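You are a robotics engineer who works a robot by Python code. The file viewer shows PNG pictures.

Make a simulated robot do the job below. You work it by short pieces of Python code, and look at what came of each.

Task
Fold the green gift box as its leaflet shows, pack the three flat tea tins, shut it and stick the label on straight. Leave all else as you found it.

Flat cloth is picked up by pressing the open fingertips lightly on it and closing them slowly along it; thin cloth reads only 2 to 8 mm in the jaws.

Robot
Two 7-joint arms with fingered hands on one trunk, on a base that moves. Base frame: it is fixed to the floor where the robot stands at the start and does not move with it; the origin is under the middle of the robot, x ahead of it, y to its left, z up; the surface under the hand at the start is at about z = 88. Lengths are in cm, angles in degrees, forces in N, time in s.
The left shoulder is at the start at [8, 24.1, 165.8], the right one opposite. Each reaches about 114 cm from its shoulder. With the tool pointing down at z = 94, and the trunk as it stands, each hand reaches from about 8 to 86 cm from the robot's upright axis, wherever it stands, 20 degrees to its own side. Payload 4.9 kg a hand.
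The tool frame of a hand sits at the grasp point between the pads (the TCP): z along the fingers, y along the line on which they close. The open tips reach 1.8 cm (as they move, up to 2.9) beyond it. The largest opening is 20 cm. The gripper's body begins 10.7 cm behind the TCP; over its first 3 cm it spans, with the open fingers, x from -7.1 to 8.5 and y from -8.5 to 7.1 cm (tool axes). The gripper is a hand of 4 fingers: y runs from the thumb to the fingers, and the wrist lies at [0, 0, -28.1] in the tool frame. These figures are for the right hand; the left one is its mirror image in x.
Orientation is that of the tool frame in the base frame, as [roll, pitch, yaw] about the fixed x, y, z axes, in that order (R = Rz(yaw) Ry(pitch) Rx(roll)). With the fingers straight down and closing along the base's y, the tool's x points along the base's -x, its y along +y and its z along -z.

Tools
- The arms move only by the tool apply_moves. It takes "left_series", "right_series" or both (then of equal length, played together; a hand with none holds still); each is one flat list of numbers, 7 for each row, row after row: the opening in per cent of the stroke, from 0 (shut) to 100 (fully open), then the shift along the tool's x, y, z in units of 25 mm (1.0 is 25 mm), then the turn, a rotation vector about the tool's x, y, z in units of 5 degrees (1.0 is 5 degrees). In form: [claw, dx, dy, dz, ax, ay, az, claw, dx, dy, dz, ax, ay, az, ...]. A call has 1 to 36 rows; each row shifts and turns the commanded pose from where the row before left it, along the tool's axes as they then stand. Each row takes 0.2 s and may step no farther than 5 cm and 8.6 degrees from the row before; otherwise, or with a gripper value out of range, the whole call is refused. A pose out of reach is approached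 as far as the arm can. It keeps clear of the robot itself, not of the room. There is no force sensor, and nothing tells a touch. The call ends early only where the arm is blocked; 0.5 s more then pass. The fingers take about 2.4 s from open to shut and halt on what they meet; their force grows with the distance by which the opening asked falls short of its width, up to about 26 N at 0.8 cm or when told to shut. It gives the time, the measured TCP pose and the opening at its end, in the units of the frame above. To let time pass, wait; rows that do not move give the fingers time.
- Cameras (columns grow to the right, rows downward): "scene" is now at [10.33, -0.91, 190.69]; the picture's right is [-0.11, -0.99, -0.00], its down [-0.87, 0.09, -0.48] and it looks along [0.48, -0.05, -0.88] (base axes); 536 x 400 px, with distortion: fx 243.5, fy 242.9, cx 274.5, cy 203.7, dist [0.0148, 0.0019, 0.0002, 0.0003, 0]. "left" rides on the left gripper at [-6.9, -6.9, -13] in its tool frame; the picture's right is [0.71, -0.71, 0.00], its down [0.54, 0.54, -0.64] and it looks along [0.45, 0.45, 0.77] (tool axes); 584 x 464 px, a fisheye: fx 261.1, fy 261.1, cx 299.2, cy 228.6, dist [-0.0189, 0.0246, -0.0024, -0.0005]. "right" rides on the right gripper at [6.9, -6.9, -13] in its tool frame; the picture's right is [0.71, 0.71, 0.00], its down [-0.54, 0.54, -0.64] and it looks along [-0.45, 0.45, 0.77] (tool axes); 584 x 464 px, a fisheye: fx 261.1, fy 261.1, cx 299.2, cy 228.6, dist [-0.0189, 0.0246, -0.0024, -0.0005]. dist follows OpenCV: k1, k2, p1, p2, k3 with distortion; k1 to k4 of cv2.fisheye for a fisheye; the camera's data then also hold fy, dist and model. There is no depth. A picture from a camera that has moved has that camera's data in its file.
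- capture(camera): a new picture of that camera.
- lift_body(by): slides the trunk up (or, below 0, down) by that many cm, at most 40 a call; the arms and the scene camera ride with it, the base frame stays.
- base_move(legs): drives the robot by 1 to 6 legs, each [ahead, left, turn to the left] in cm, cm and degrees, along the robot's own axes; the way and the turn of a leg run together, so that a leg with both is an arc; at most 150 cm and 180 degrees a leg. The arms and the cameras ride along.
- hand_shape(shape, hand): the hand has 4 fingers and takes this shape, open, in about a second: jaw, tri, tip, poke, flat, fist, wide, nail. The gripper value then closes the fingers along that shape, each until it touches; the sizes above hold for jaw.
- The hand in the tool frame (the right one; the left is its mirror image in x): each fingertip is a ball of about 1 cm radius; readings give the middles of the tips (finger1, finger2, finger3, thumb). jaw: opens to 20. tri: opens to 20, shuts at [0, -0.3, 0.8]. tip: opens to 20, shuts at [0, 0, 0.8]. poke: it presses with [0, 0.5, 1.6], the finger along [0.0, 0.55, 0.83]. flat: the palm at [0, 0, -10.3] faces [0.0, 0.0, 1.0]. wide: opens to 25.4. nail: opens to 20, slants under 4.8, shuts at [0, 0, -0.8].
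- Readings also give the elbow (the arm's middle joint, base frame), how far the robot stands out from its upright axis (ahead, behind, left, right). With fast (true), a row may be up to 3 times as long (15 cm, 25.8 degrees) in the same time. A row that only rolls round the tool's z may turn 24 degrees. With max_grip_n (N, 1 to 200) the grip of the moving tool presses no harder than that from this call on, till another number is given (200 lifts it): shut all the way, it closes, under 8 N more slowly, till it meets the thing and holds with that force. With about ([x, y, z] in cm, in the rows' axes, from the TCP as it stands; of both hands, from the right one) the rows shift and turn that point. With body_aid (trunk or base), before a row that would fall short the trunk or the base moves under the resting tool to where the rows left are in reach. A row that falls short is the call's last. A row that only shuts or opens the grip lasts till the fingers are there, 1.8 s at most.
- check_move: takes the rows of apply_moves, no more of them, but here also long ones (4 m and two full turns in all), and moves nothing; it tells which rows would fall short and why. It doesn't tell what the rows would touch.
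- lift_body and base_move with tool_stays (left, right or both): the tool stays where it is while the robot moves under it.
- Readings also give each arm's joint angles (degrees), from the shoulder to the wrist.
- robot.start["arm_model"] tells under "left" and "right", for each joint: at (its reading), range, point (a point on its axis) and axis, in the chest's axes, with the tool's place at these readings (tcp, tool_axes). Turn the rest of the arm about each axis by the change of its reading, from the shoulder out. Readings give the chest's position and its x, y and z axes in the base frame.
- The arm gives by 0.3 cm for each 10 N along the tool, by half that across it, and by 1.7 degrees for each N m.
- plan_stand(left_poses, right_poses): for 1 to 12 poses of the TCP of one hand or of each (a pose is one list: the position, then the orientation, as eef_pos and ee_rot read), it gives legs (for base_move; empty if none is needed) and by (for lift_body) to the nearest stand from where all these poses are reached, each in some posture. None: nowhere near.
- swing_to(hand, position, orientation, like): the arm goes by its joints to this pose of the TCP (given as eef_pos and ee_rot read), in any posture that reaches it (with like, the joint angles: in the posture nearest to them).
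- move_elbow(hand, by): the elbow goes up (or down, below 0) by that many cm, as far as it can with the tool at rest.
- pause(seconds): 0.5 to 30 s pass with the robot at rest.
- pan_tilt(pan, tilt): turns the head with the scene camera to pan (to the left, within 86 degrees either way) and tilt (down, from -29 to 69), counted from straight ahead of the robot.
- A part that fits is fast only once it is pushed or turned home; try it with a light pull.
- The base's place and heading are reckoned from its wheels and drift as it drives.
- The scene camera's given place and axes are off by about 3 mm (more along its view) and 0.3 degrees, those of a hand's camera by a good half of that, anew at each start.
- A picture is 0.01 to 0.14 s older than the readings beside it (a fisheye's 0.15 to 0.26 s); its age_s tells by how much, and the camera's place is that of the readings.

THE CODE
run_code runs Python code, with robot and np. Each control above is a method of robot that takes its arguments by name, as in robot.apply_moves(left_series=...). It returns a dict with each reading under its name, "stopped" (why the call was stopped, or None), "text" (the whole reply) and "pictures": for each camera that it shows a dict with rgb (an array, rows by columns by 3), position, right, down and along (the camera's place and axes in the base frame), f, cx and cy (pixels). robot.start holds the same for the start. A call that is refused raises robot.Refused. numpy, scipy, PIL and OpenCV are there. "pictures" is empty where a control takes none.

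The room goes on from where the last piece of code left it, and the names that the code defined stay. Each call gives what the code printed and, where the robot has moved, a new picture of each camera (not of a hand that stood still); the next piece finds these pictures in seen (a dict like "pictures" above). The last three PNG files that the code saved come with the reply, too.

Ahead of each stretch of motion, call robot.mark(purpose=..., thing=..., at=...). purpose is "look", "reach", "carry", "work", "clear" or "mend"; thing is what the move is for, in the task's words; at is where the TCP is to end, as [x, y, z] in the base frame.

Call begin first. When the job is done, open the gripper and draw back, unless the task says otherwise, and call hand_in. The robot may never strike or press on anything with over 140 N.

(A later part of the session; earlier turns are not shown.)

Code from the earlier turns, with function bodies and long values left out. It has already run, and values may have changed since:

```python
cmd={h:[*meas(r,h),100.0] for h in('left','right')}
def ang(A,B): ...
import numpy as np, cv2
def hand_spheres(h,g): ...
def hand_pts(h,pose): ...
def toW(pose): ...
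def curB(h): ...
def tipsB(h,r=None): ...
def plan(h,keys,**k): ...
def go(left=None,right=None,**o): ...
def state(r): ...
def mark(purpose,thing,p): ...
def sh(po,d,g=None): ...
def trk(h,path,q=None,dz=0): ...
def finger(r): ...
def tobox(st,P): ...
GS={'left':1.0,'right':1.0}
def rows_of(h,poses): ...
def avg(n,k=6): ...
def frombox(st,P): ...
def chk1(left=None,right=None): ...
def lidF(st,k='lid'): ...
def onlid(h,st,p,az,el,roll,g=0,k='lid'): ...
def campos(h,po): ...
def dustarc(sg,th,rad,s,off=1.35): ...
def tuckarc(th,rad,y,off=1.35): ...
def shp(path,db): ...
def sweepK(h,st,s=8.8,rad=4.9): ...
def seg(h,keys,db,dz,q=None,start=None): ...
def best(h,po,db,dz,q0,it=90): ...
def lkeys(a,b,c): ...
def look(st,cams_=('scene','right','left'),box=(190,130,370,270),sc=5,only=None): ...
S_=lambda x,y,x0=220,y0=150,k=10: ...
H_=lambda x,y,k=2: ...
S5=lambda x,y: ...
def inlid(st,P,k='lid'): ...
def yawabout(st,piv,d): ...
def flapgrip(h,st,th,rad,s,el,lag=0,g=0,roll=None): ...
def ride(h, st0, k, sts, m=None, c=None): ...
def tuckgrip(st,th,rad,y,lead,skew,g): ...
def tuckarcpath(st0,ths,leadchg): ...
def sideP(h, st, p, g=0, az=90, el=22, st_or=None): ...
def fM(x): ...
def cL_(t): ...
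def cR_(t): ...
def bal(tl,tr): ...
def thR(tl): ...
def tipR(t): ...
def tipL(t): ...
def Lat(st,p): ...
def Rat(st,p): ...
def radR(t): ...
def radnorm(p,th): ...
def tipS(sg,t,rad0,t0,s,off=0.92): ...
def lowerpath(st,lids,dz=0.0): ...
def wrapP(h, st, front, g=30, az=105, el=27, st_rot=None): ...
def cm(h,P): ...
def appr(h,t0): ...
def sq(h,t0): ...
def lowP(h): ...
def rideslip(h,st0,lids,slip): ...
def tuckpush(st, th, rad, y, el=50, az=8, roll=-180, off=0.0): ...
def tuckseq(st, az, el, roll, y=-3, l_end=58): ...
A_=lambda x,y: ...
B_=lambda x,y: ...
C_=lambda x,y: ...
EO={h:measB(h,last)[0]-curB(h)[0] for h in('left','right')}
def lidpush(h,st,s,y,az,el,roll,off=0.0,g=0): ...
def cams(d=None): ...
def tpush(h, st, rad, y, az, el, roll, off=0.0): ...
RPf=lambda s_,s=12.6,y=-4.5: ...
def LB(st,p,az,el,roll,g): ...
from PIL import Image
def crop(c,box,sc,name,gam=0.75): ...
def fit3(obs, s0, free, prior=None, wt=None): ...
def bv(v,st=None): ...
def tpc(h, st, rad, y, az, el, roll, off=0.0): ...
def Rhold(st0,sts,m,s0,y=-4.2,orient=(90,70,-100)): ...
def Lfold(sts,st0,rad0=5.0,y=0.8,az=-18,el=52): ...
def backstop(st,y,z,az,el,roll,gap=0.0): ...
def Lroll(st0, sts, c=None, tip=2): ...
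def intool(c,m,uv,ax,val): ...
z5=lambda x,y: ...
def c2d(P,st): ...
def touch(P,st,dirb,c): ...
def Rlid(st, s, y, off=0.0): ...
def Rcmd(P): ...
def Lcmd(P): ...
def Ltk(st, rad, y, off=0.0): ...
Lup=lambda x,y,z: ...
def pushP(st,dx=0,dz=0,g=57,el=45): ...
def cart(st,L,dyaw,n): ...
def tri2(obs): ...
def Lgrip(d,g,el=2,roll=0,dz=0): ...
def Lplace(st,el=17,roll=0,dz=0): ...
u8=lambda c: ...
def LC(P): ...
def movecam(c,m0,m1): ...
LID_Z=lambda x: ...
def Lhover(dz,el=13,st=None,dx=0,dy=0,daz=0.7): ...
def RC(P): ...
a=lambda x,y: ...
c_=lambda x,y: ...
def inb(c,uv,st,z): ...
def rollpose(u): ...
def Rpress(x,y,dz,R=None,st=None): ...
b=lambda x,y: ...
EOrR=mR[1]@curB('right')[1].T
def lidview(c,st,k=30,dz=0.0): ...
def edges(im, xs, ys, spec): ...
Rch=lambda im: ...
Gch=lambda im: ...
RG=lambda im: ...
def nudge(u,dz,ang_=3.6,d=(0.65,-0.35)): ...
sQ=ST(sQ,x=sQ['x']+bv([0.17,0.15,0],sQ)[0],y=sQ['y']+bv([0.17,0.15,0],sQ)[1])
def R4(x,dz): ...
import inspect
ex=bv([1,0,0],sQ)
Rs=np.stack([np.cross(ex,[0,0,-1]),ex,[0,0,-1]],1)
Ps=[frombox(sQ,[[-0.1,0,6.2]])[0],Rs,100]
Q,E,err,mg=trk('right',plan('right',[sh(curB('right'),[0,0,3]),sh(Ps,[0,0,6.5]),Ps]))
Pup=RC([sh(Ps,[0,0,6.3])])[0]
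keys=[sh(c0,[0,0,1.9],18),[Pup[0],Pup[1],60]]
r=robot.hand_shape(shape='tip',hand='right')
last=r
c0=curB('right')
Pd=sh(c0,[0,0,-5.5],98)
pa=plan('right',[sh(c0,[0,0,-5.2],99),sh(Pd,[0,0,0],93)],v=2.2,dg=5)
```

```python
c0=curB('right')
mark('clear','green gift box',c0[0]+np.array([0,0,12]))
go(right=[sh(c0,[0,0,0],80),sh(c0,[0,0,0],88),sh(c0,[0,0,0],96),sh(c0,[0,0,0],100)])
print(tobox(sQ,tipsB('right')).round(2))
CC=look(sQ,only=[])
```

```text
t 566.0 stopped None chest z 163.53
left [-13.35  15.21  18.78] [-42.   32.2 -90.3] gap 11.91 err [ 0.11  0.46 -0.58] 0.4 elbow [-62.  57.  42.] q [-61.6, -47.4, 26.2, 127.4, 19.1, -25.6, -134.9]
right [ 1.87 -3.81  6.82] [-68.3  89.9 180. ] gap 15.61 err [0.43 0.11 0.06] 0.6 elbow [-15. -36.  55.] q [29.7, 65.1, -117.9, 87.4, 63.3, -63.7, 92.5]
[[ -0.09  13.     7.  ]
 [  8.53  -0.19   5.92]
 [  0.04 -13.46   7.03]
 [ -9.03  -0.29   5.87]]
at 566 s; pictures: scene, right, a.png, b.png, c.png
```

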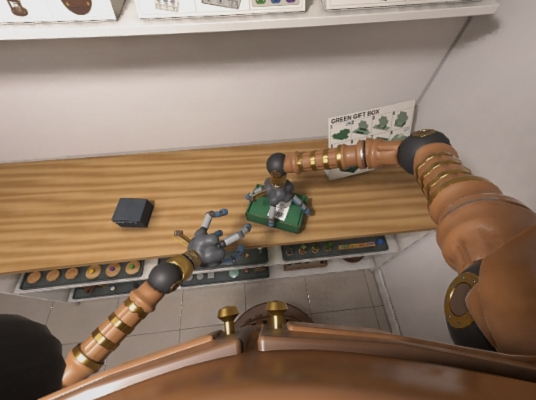

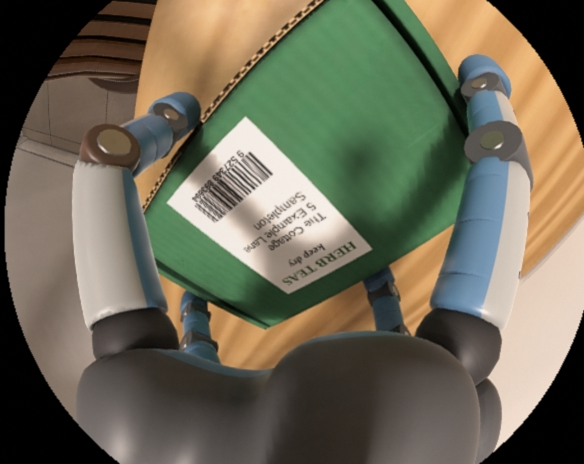

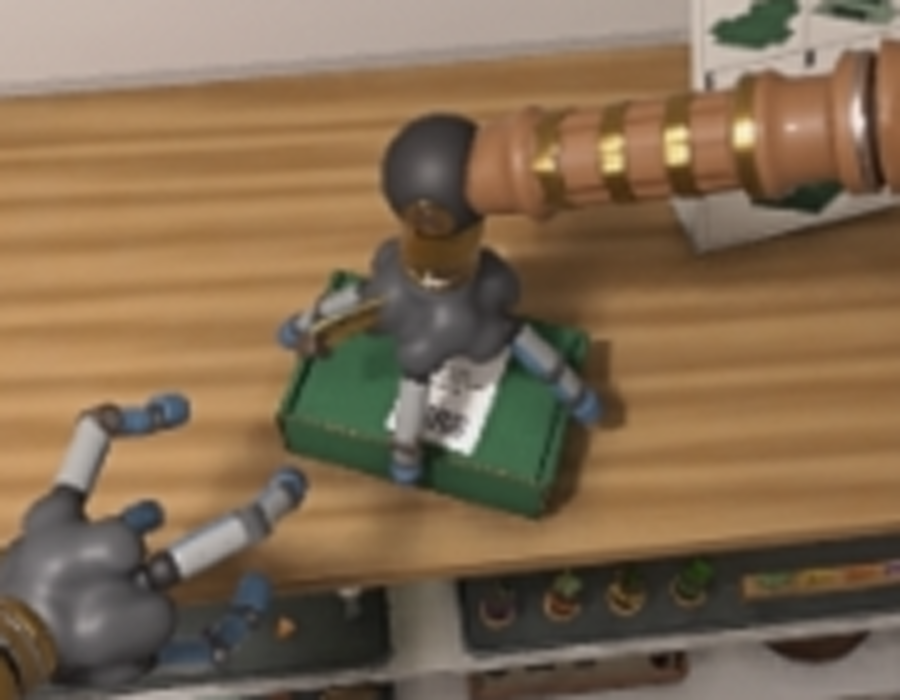

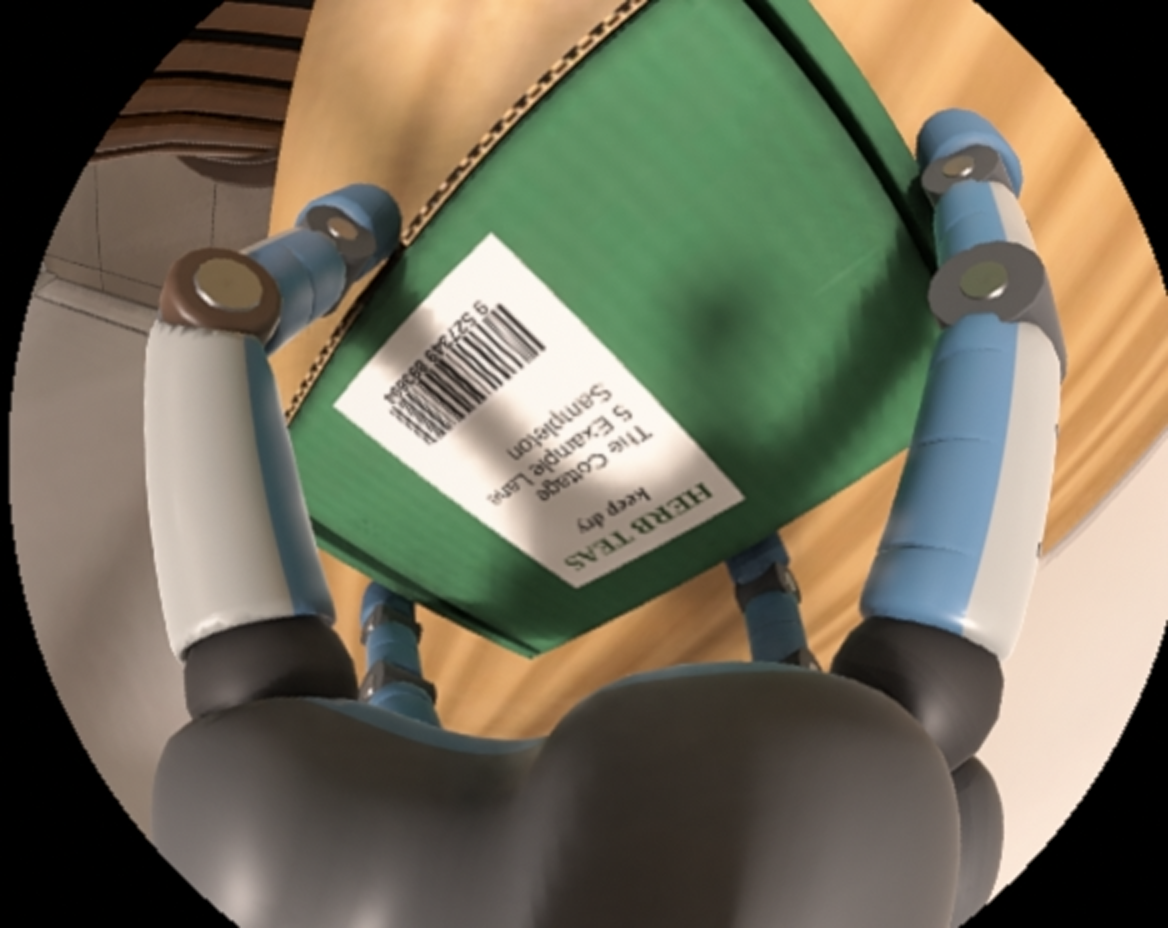

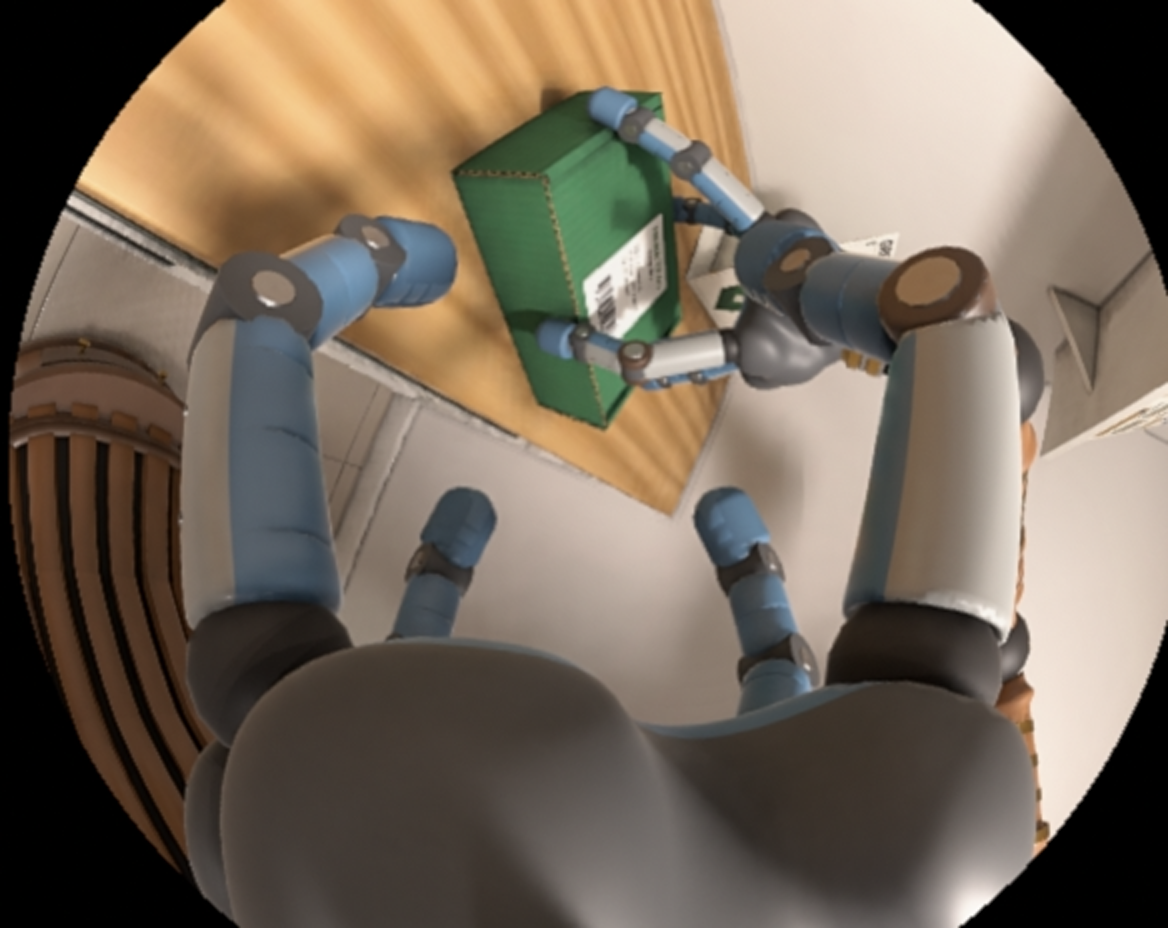

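```python
c0=curB('right'); l0_=curB('left')
Rend=[np.array([-5.,-12,25]),c0[1],100]
Lend=sh(l0_,[-5,7,5],100)
mark('clear','green gift box',Rend[0])
go(right=[sh(c0,[0,0,0],100)]*3,max_grip_n=200)
print(tobox(sQ,tipsB('right')).round(2))
C_top=avg('right',4)
if last['right_finger_gap']>18.3:
    pr=plan('right',[sh(c0,[0,0,7.5],100),Rend],v=3.0)
    pl=plan('left',[Lend],n=len(pr))
    print(len(pr),len(pl),chk1(left=pl,right=pr))
    go(left=pl,right=pr)
CC=look(sQ,only=[])
```

```text
t 567.0 stopped None chest z 163.53
left [-13.34  15.21  18.77] [-42.   32.2 -90.3] gap 11.91 err [ 0.12  0.46 -0.59] 0.4 elbow [-62.  57.  42.] q [-61.6, -47.4, 26.2, 127.4, 19.1, -25.6, -134.9]
right [ 1.88 -3.82  6.8 ] [-68.3  89.9 180. ] gap 15.68 err [0.44 0.09 0.04] 0.6 elbow [-15. -36.  55.] q [29.7, 65.1, -117.9, 87.3, 63.3, -63.7, 92.5]
[[ -0.05  12.84   6.97]
 [  8.55  -0.2    5.9 ]
 [  0.05 -13.32   7.  ]
 [ -9.01  -0.3    5.85]]
at 567 s; pictures: scene, a.png, b.png, c.png
```

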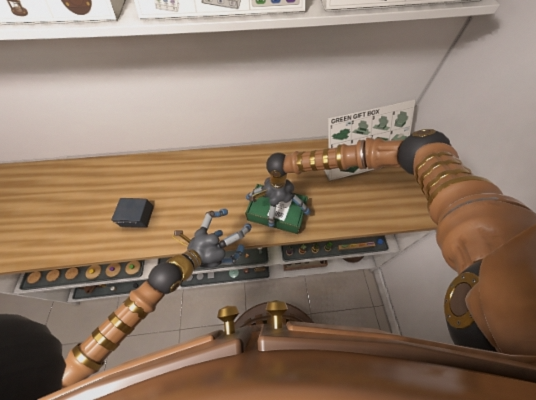

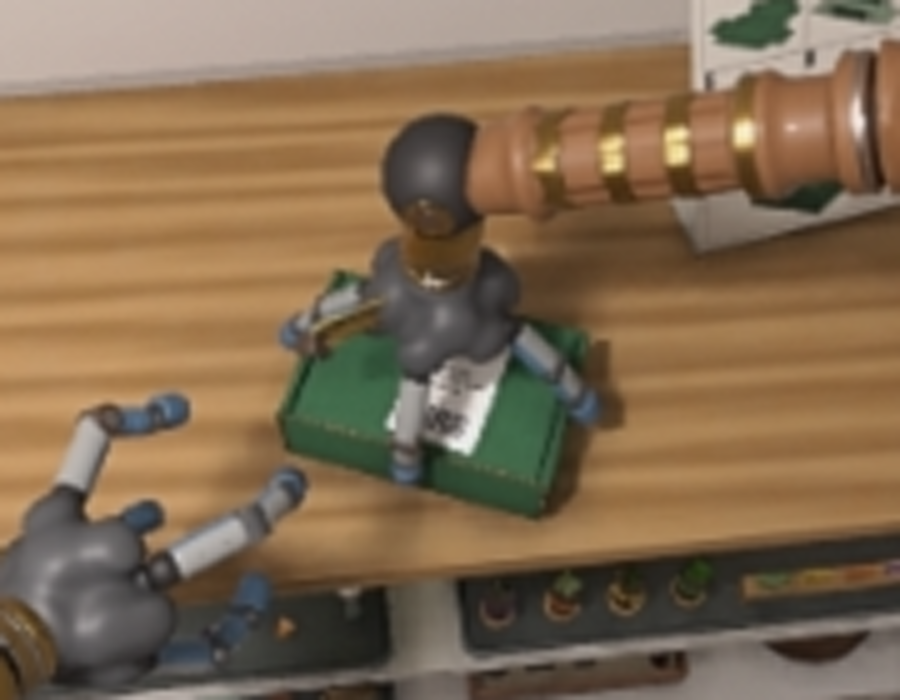

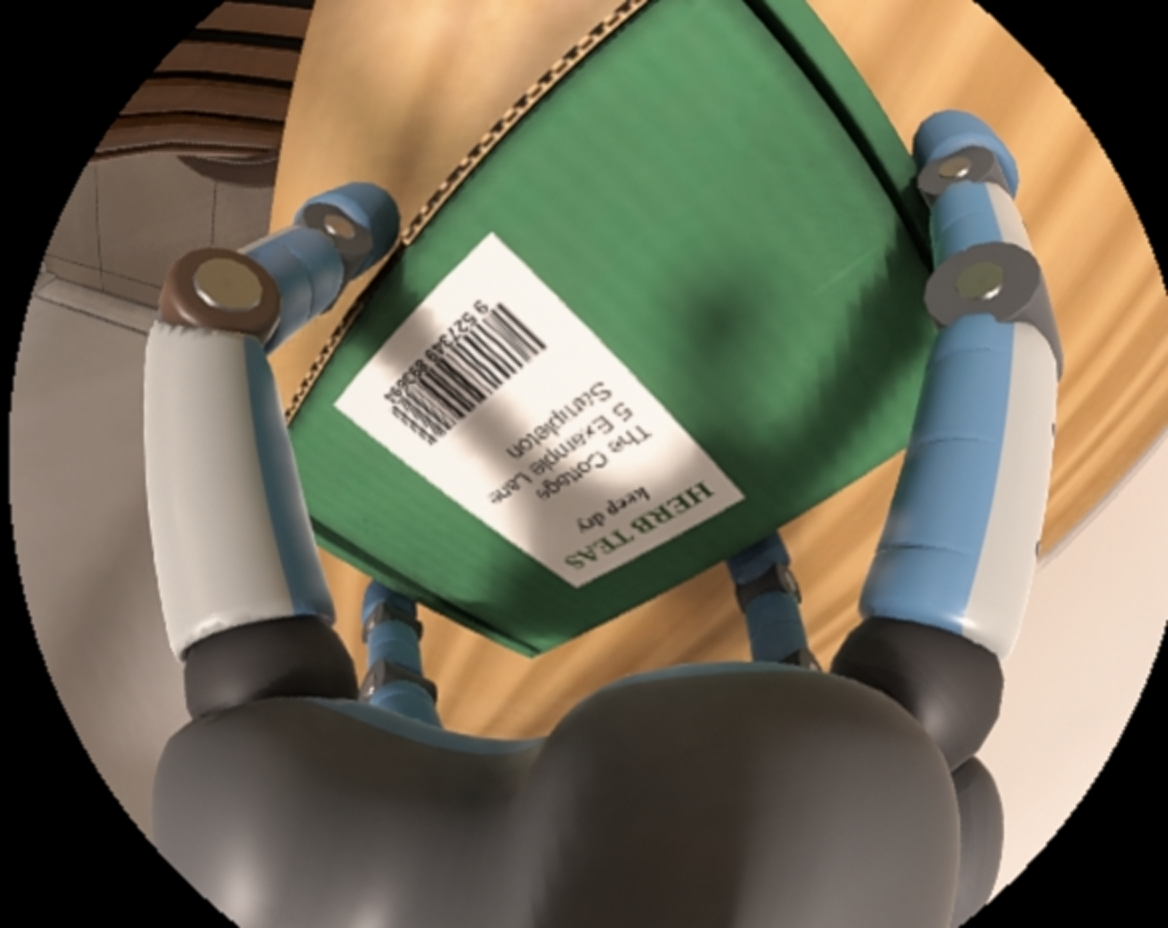

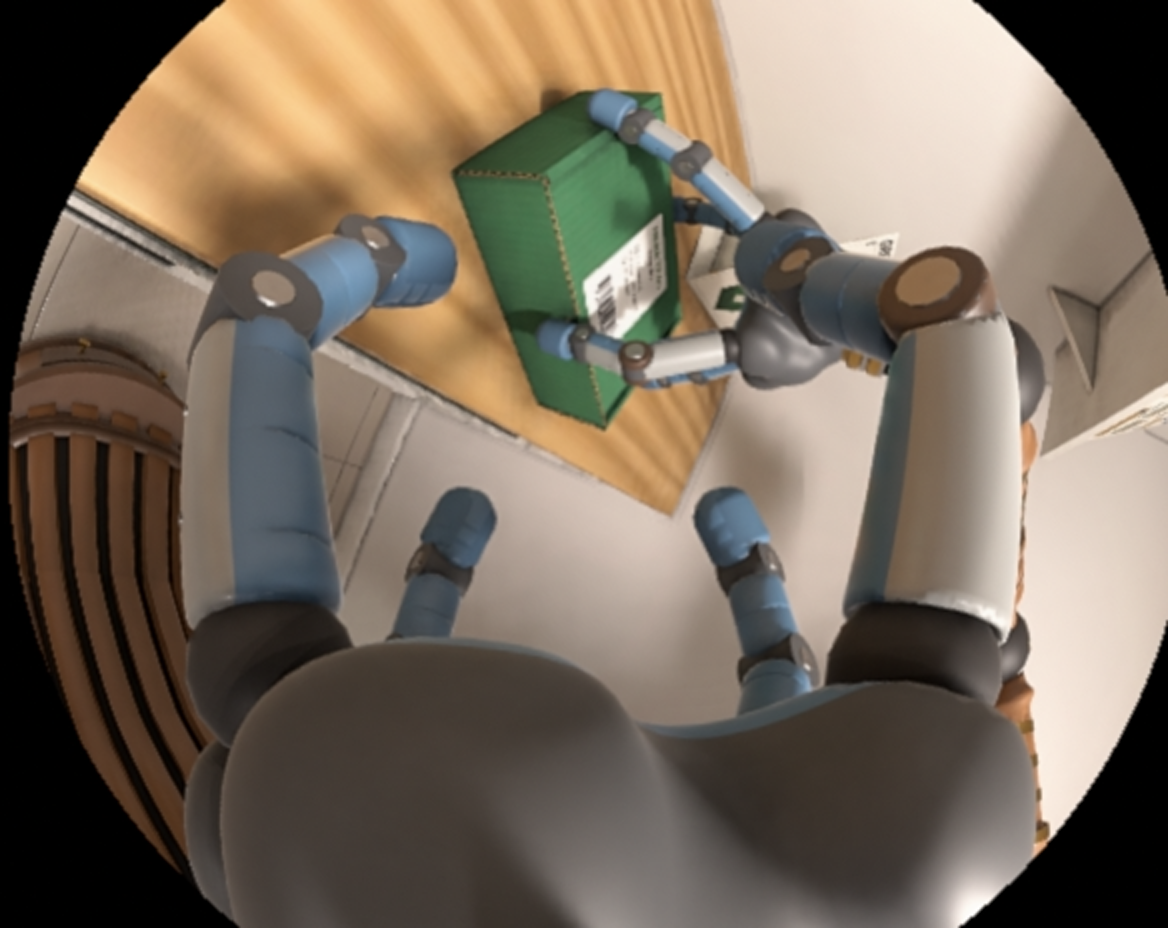

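```python
print(last['text'][:2500]); print(rows_of('right',[toW(sh(curB('right'),[0,0,0],100))]))
```

```text
time_s: 567.0
left_eef_pos: [54.09, 11.51, 106.77]
left_ee_rot: [-131.8, -37.0, -90.5]
left_finger_gap: 11.91
left_shape: jaw
left_fingertips: [[-6.88, -0.08, 0.87], [0.0, 6.91, 0.85], [6.88, 0.06, 0.91], [-0.02, -7.05, 0.8]]
left_joint angles: [-61.6, -47.4, 26.2, 127.4, 19.1, -25.6, -134.9]
left_elbow: [-3.09, 40.8, 130.39]
right_eef_pos: [73.25, -3.54, 94.8]
right_ee_rot: [179.9, 0.1, 79.9]
right_finger_gap: 15.68
right_shape: tip
right_fingertips: [[13.06, 0.02, -0.19], [-0.01, 8.56, 0.91], [-13.1, 0.02, -0.18], [-0.04, -9.0, 0.93]]
right_joint angles: [29.7, 65.1, -117.9, 87.3, 63.3, -63.7, 92.5]
right_elbow: [64.58, -38.85, 142.92]
right joints allow a turn about the tool's z of: [120.0, -270.0]
trunk travel left (down, up): [-65.3, 18.7]
robot x, y, heading: [12.49, -8.48, 12.1]
stands out: [71.1, 30.0, 60.7, 49.1]
chest position: [12.96, -8.21, 163.53]
chest axes: [[0.9775, 0.2107, -0.0029], [-0.2107, 0.9775, -0.0006], [0.0027, 0.0012, 1.0]]
head pan, tilt: [-6.2, 60.8]
[78.74015748031496, 0.0, 0.0, 0.0, 1.2424041724466856e-18, 0.0, -3.157453728882085e-16]
at 567 s; pictures: none, as the robot has not moved
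```

```python
print(GS); GS['right']=1.0
c0=curB('right')
go(right=[sh(c0,[0,0,0],100)])
print(tobox(sQ,tipsB('right')).round(2))
C_top=avg('right',4)
if last['right_finger_gap']>18.3:
    Lend[2]=100/GS['left']
    pr=plan('right',[sh(c0,[0,0,7.5],100),Rend],v=3.0)
    pl=plan('left',[Lend],n=len(pr))
    print(len(pr),len(pl),chk1(left=pl,right=pr))
    go(left=pl,right=pr)
CC=look(sQ,only=[])
```

```text
{'left': 1.0, 'right': 0.7874015748031497}
t 568.1 stopped None chest z 163.53
left [-13.35  15.21  18.77] [-42.   32.2 -90.3] gap 11.91 err [ 0.11  0.46 -0.59] 0.4 elbow [-62.  57.  42.] q [-61.6, -47.4, 26.2, 127.4, 19.1, -25.6, -134.9]
right [ 1.87 -3.82  6.78] [-68.3  89.9 180. ] gap 19.75 err [0.43 0.1  0.02] 0.6 elbow [-15. -36.  55.] q [29.7, 65.1, -117.9, 87.3, 63.3, -63.7, 92.5]
[[ -0.03  14.42   8.07]
 [ 10.97  -0.08   6.04]
 [  0.11 -14.65   8.06]
 [-11.1   -0.29   5.97]]
9 9 every row is in reach
t 570.5 stopped None chest z 163.79
left [-18.22  22.04  23.72] [-42.   32.2 -90.4] gap 19.53 err [ 0.24  0.29 -0.64] 0.3 elbow [-67.  63.  51.] q [-59.8, -61.9, 26.8, 135.5, 23.9, -19.6, -134.7]
right [ -4.6  -11.7   25.01] [156.7  89.8  45. ] gap 19.8 err [0.4  0.3  0.01] 0.5 elbow [-19. -49.  66.] q [46.8, 79.7, -114.4, 117.6, 68.9, -73.8, 98.4]
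at 571 s; pictures: scene, right, left, a.png, b.png, c.png
```

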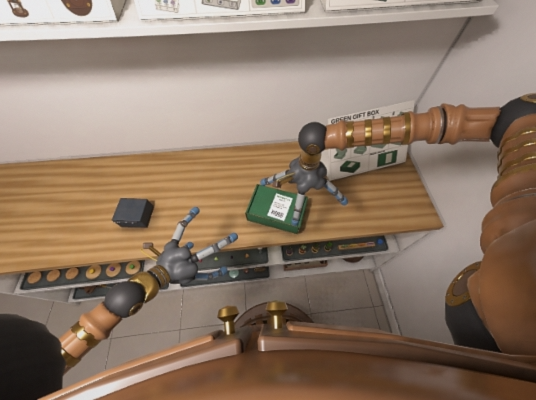

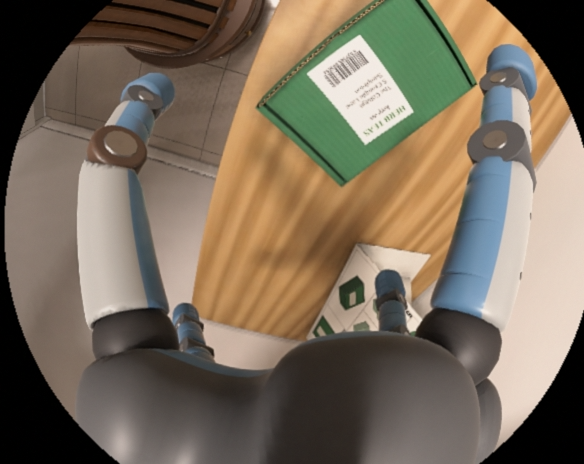

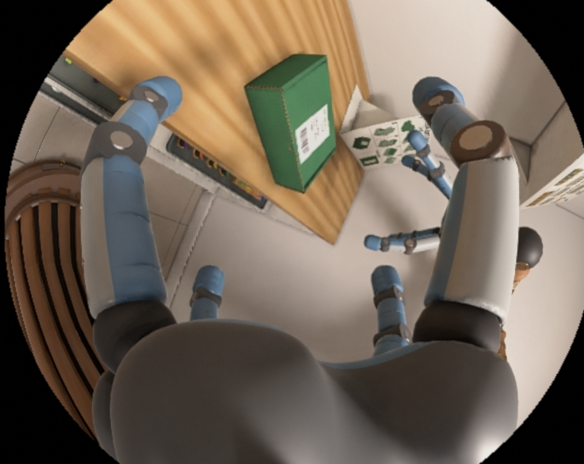

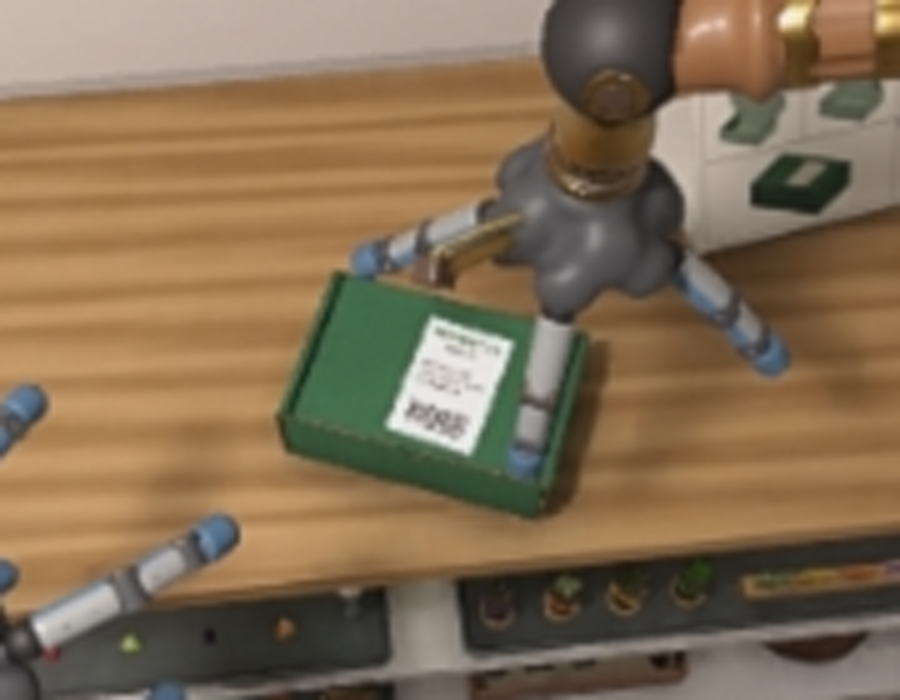

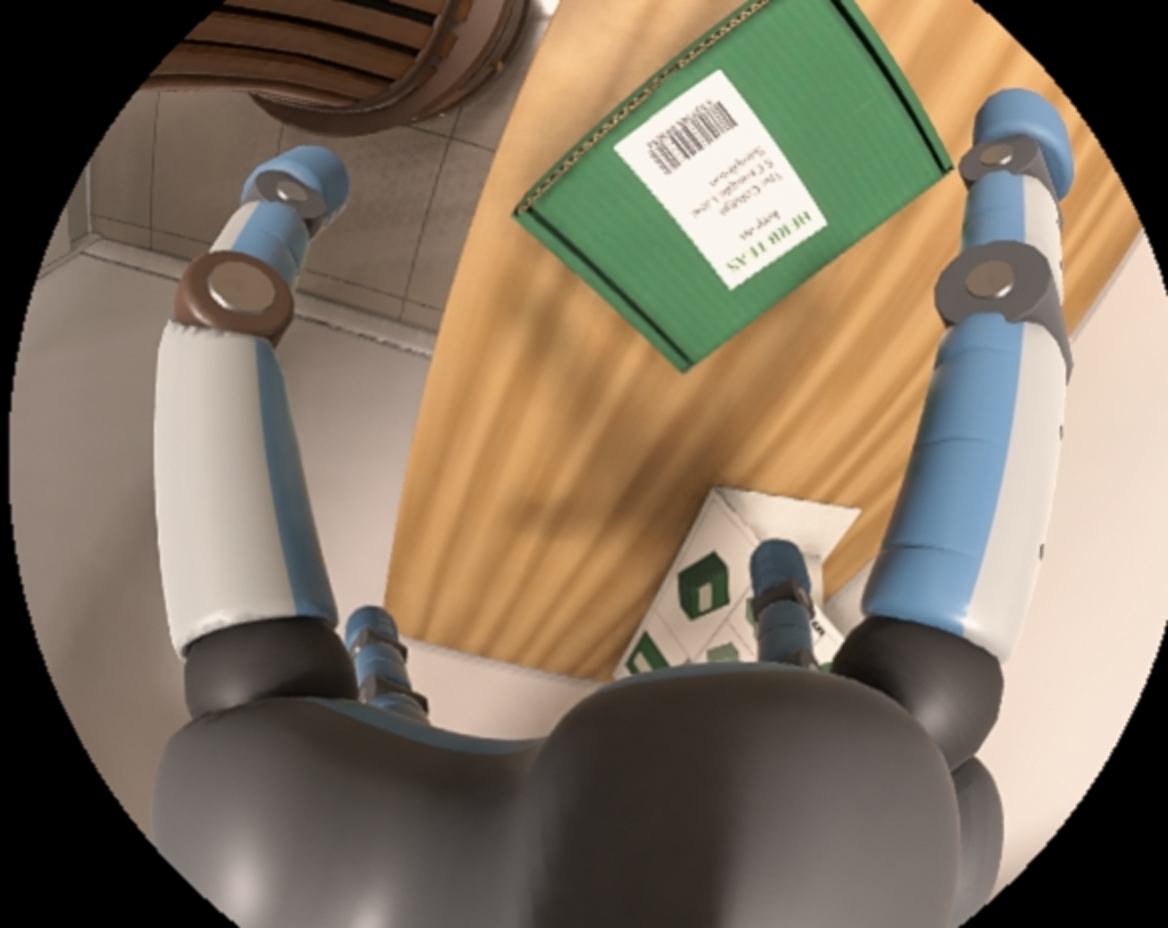

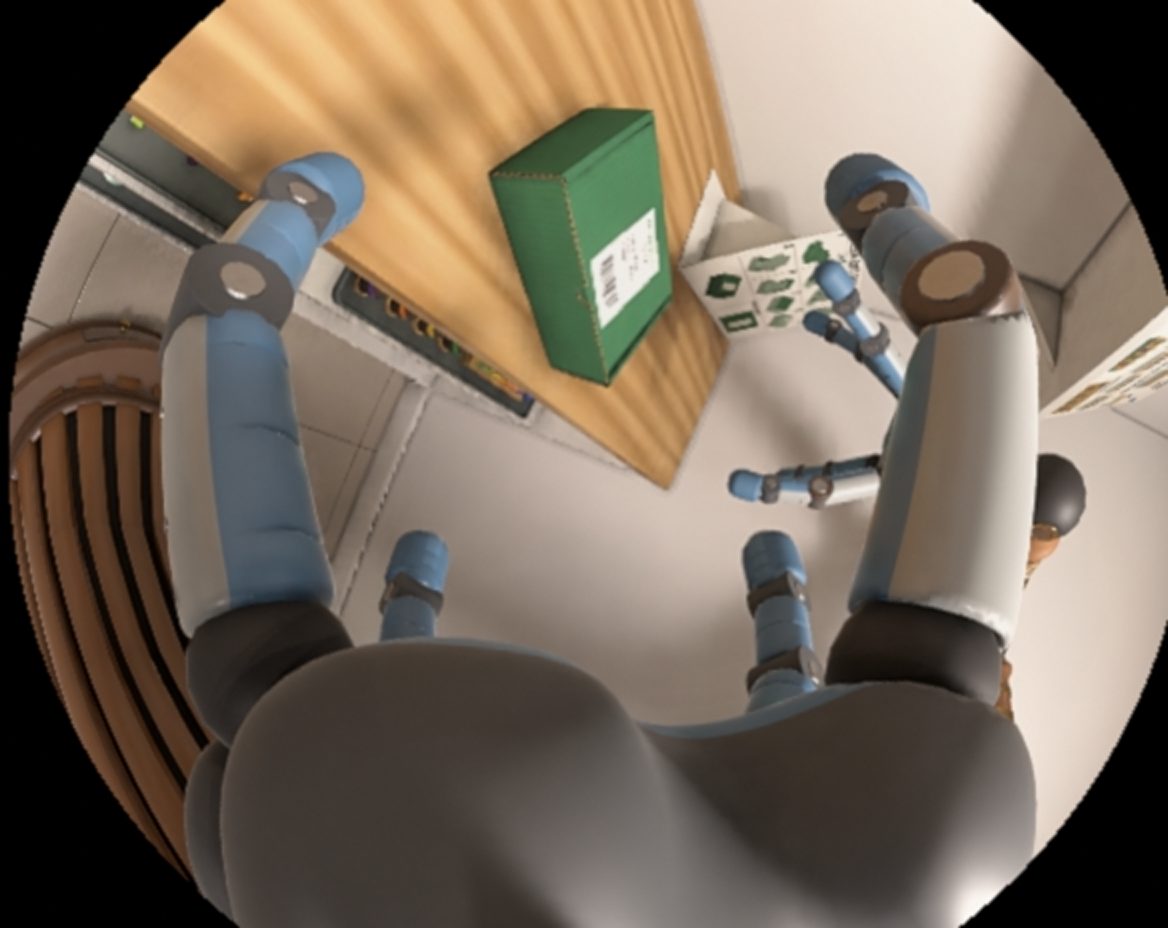

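```python
A0=avg('right',4)
r=robot.pause(seconds=3); last=r
A1=avg('right',6)
print('change',np.abs(A1['rgb']-A0['rgb'])[20:180,260:470].mean())
ims=[]
for c in (C_top,A1):
    im,xs,ys=lidview(c,sQ); ims.append(im)
    m=(im.min(2)>150)&(im[...,2]>0.8*im[...,0])&(im[...,2]>0.8*im[...,1])
    m=cv2.morphologyEx(m.astype(np.uint8),cv2.MORPH_CLOSE,np.ones((25,25),np.uint8))
    cs,_=cv2.findContours(m,cv2.RETR_EXTERNAL,cv2.CHAIN_APPROX_NONE); cc=max(cs,key=cv2.contourArea)
    (u,v),(w_,h_),an=cv2.minAreaRect(cc); print('centre x,y',9-v/30,13-u/30,'size',w_/30,h_/30,'angle',an)
Image.fromarray(np.vstack(ims).astype(np.uint8)).save('a.png')
crop(avg('left',6),(230,40,400,210),5,'b.png')
```

```text
change 6.999577546296295
centre x,y -1.9532653808593743 0.2920878092447925 size 4.06453857421875 9.301421101888021 angle 3.990912914276123
centre x,y -1.209431966145834 -1.4646820068359379 size 7.814364115397136 11.641118367513021 angle 3.7517290115356445
at 574 s; pictures: scene, left, a.png, b.png
```

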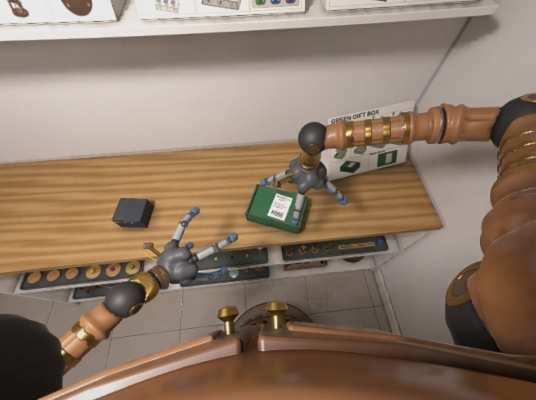

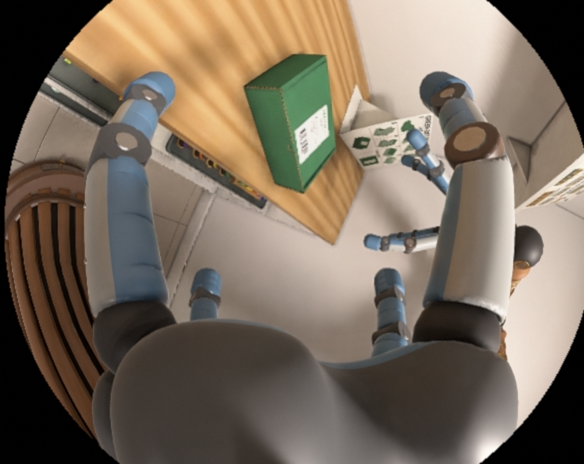

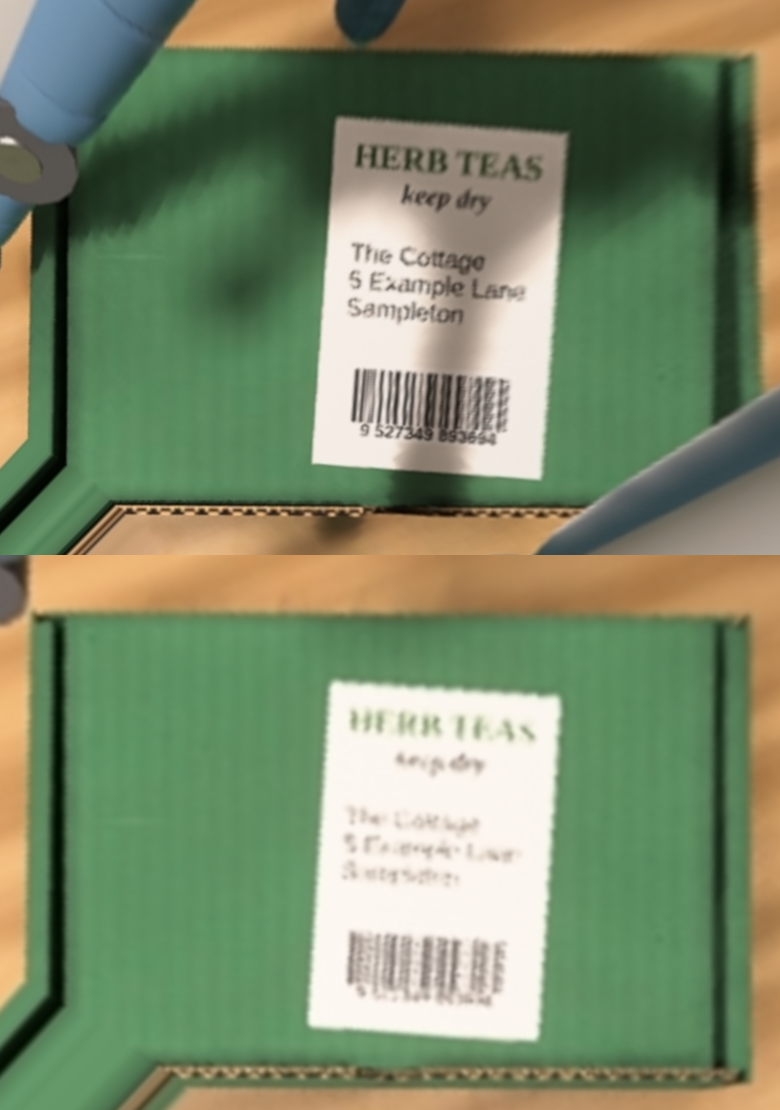

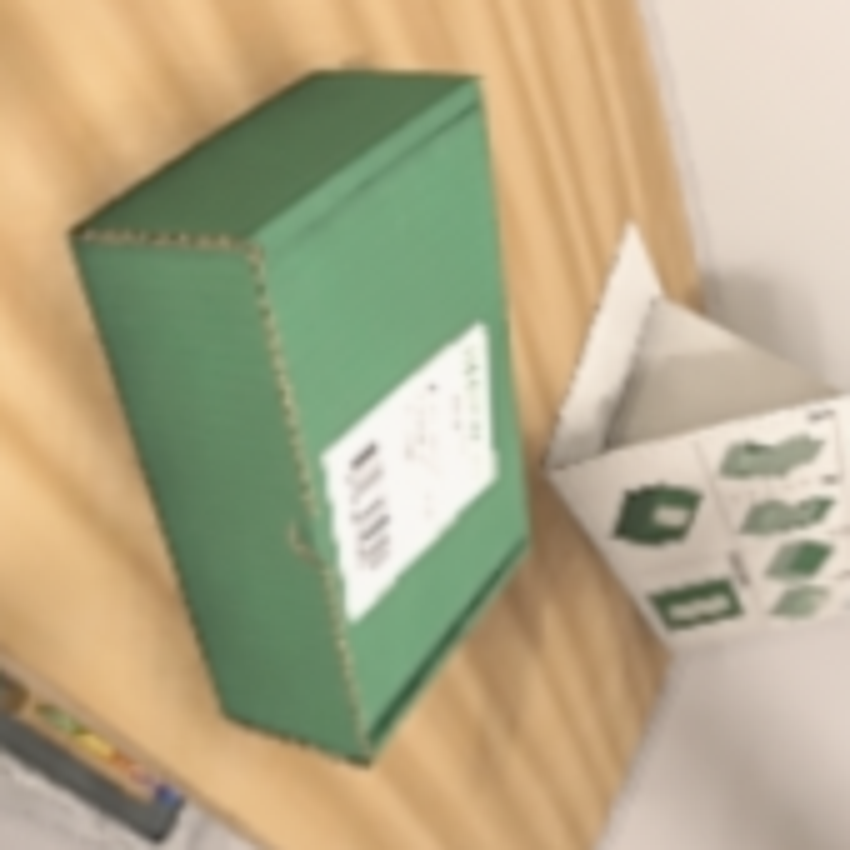

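Request:
hand_in()

```text
Handed in.
```

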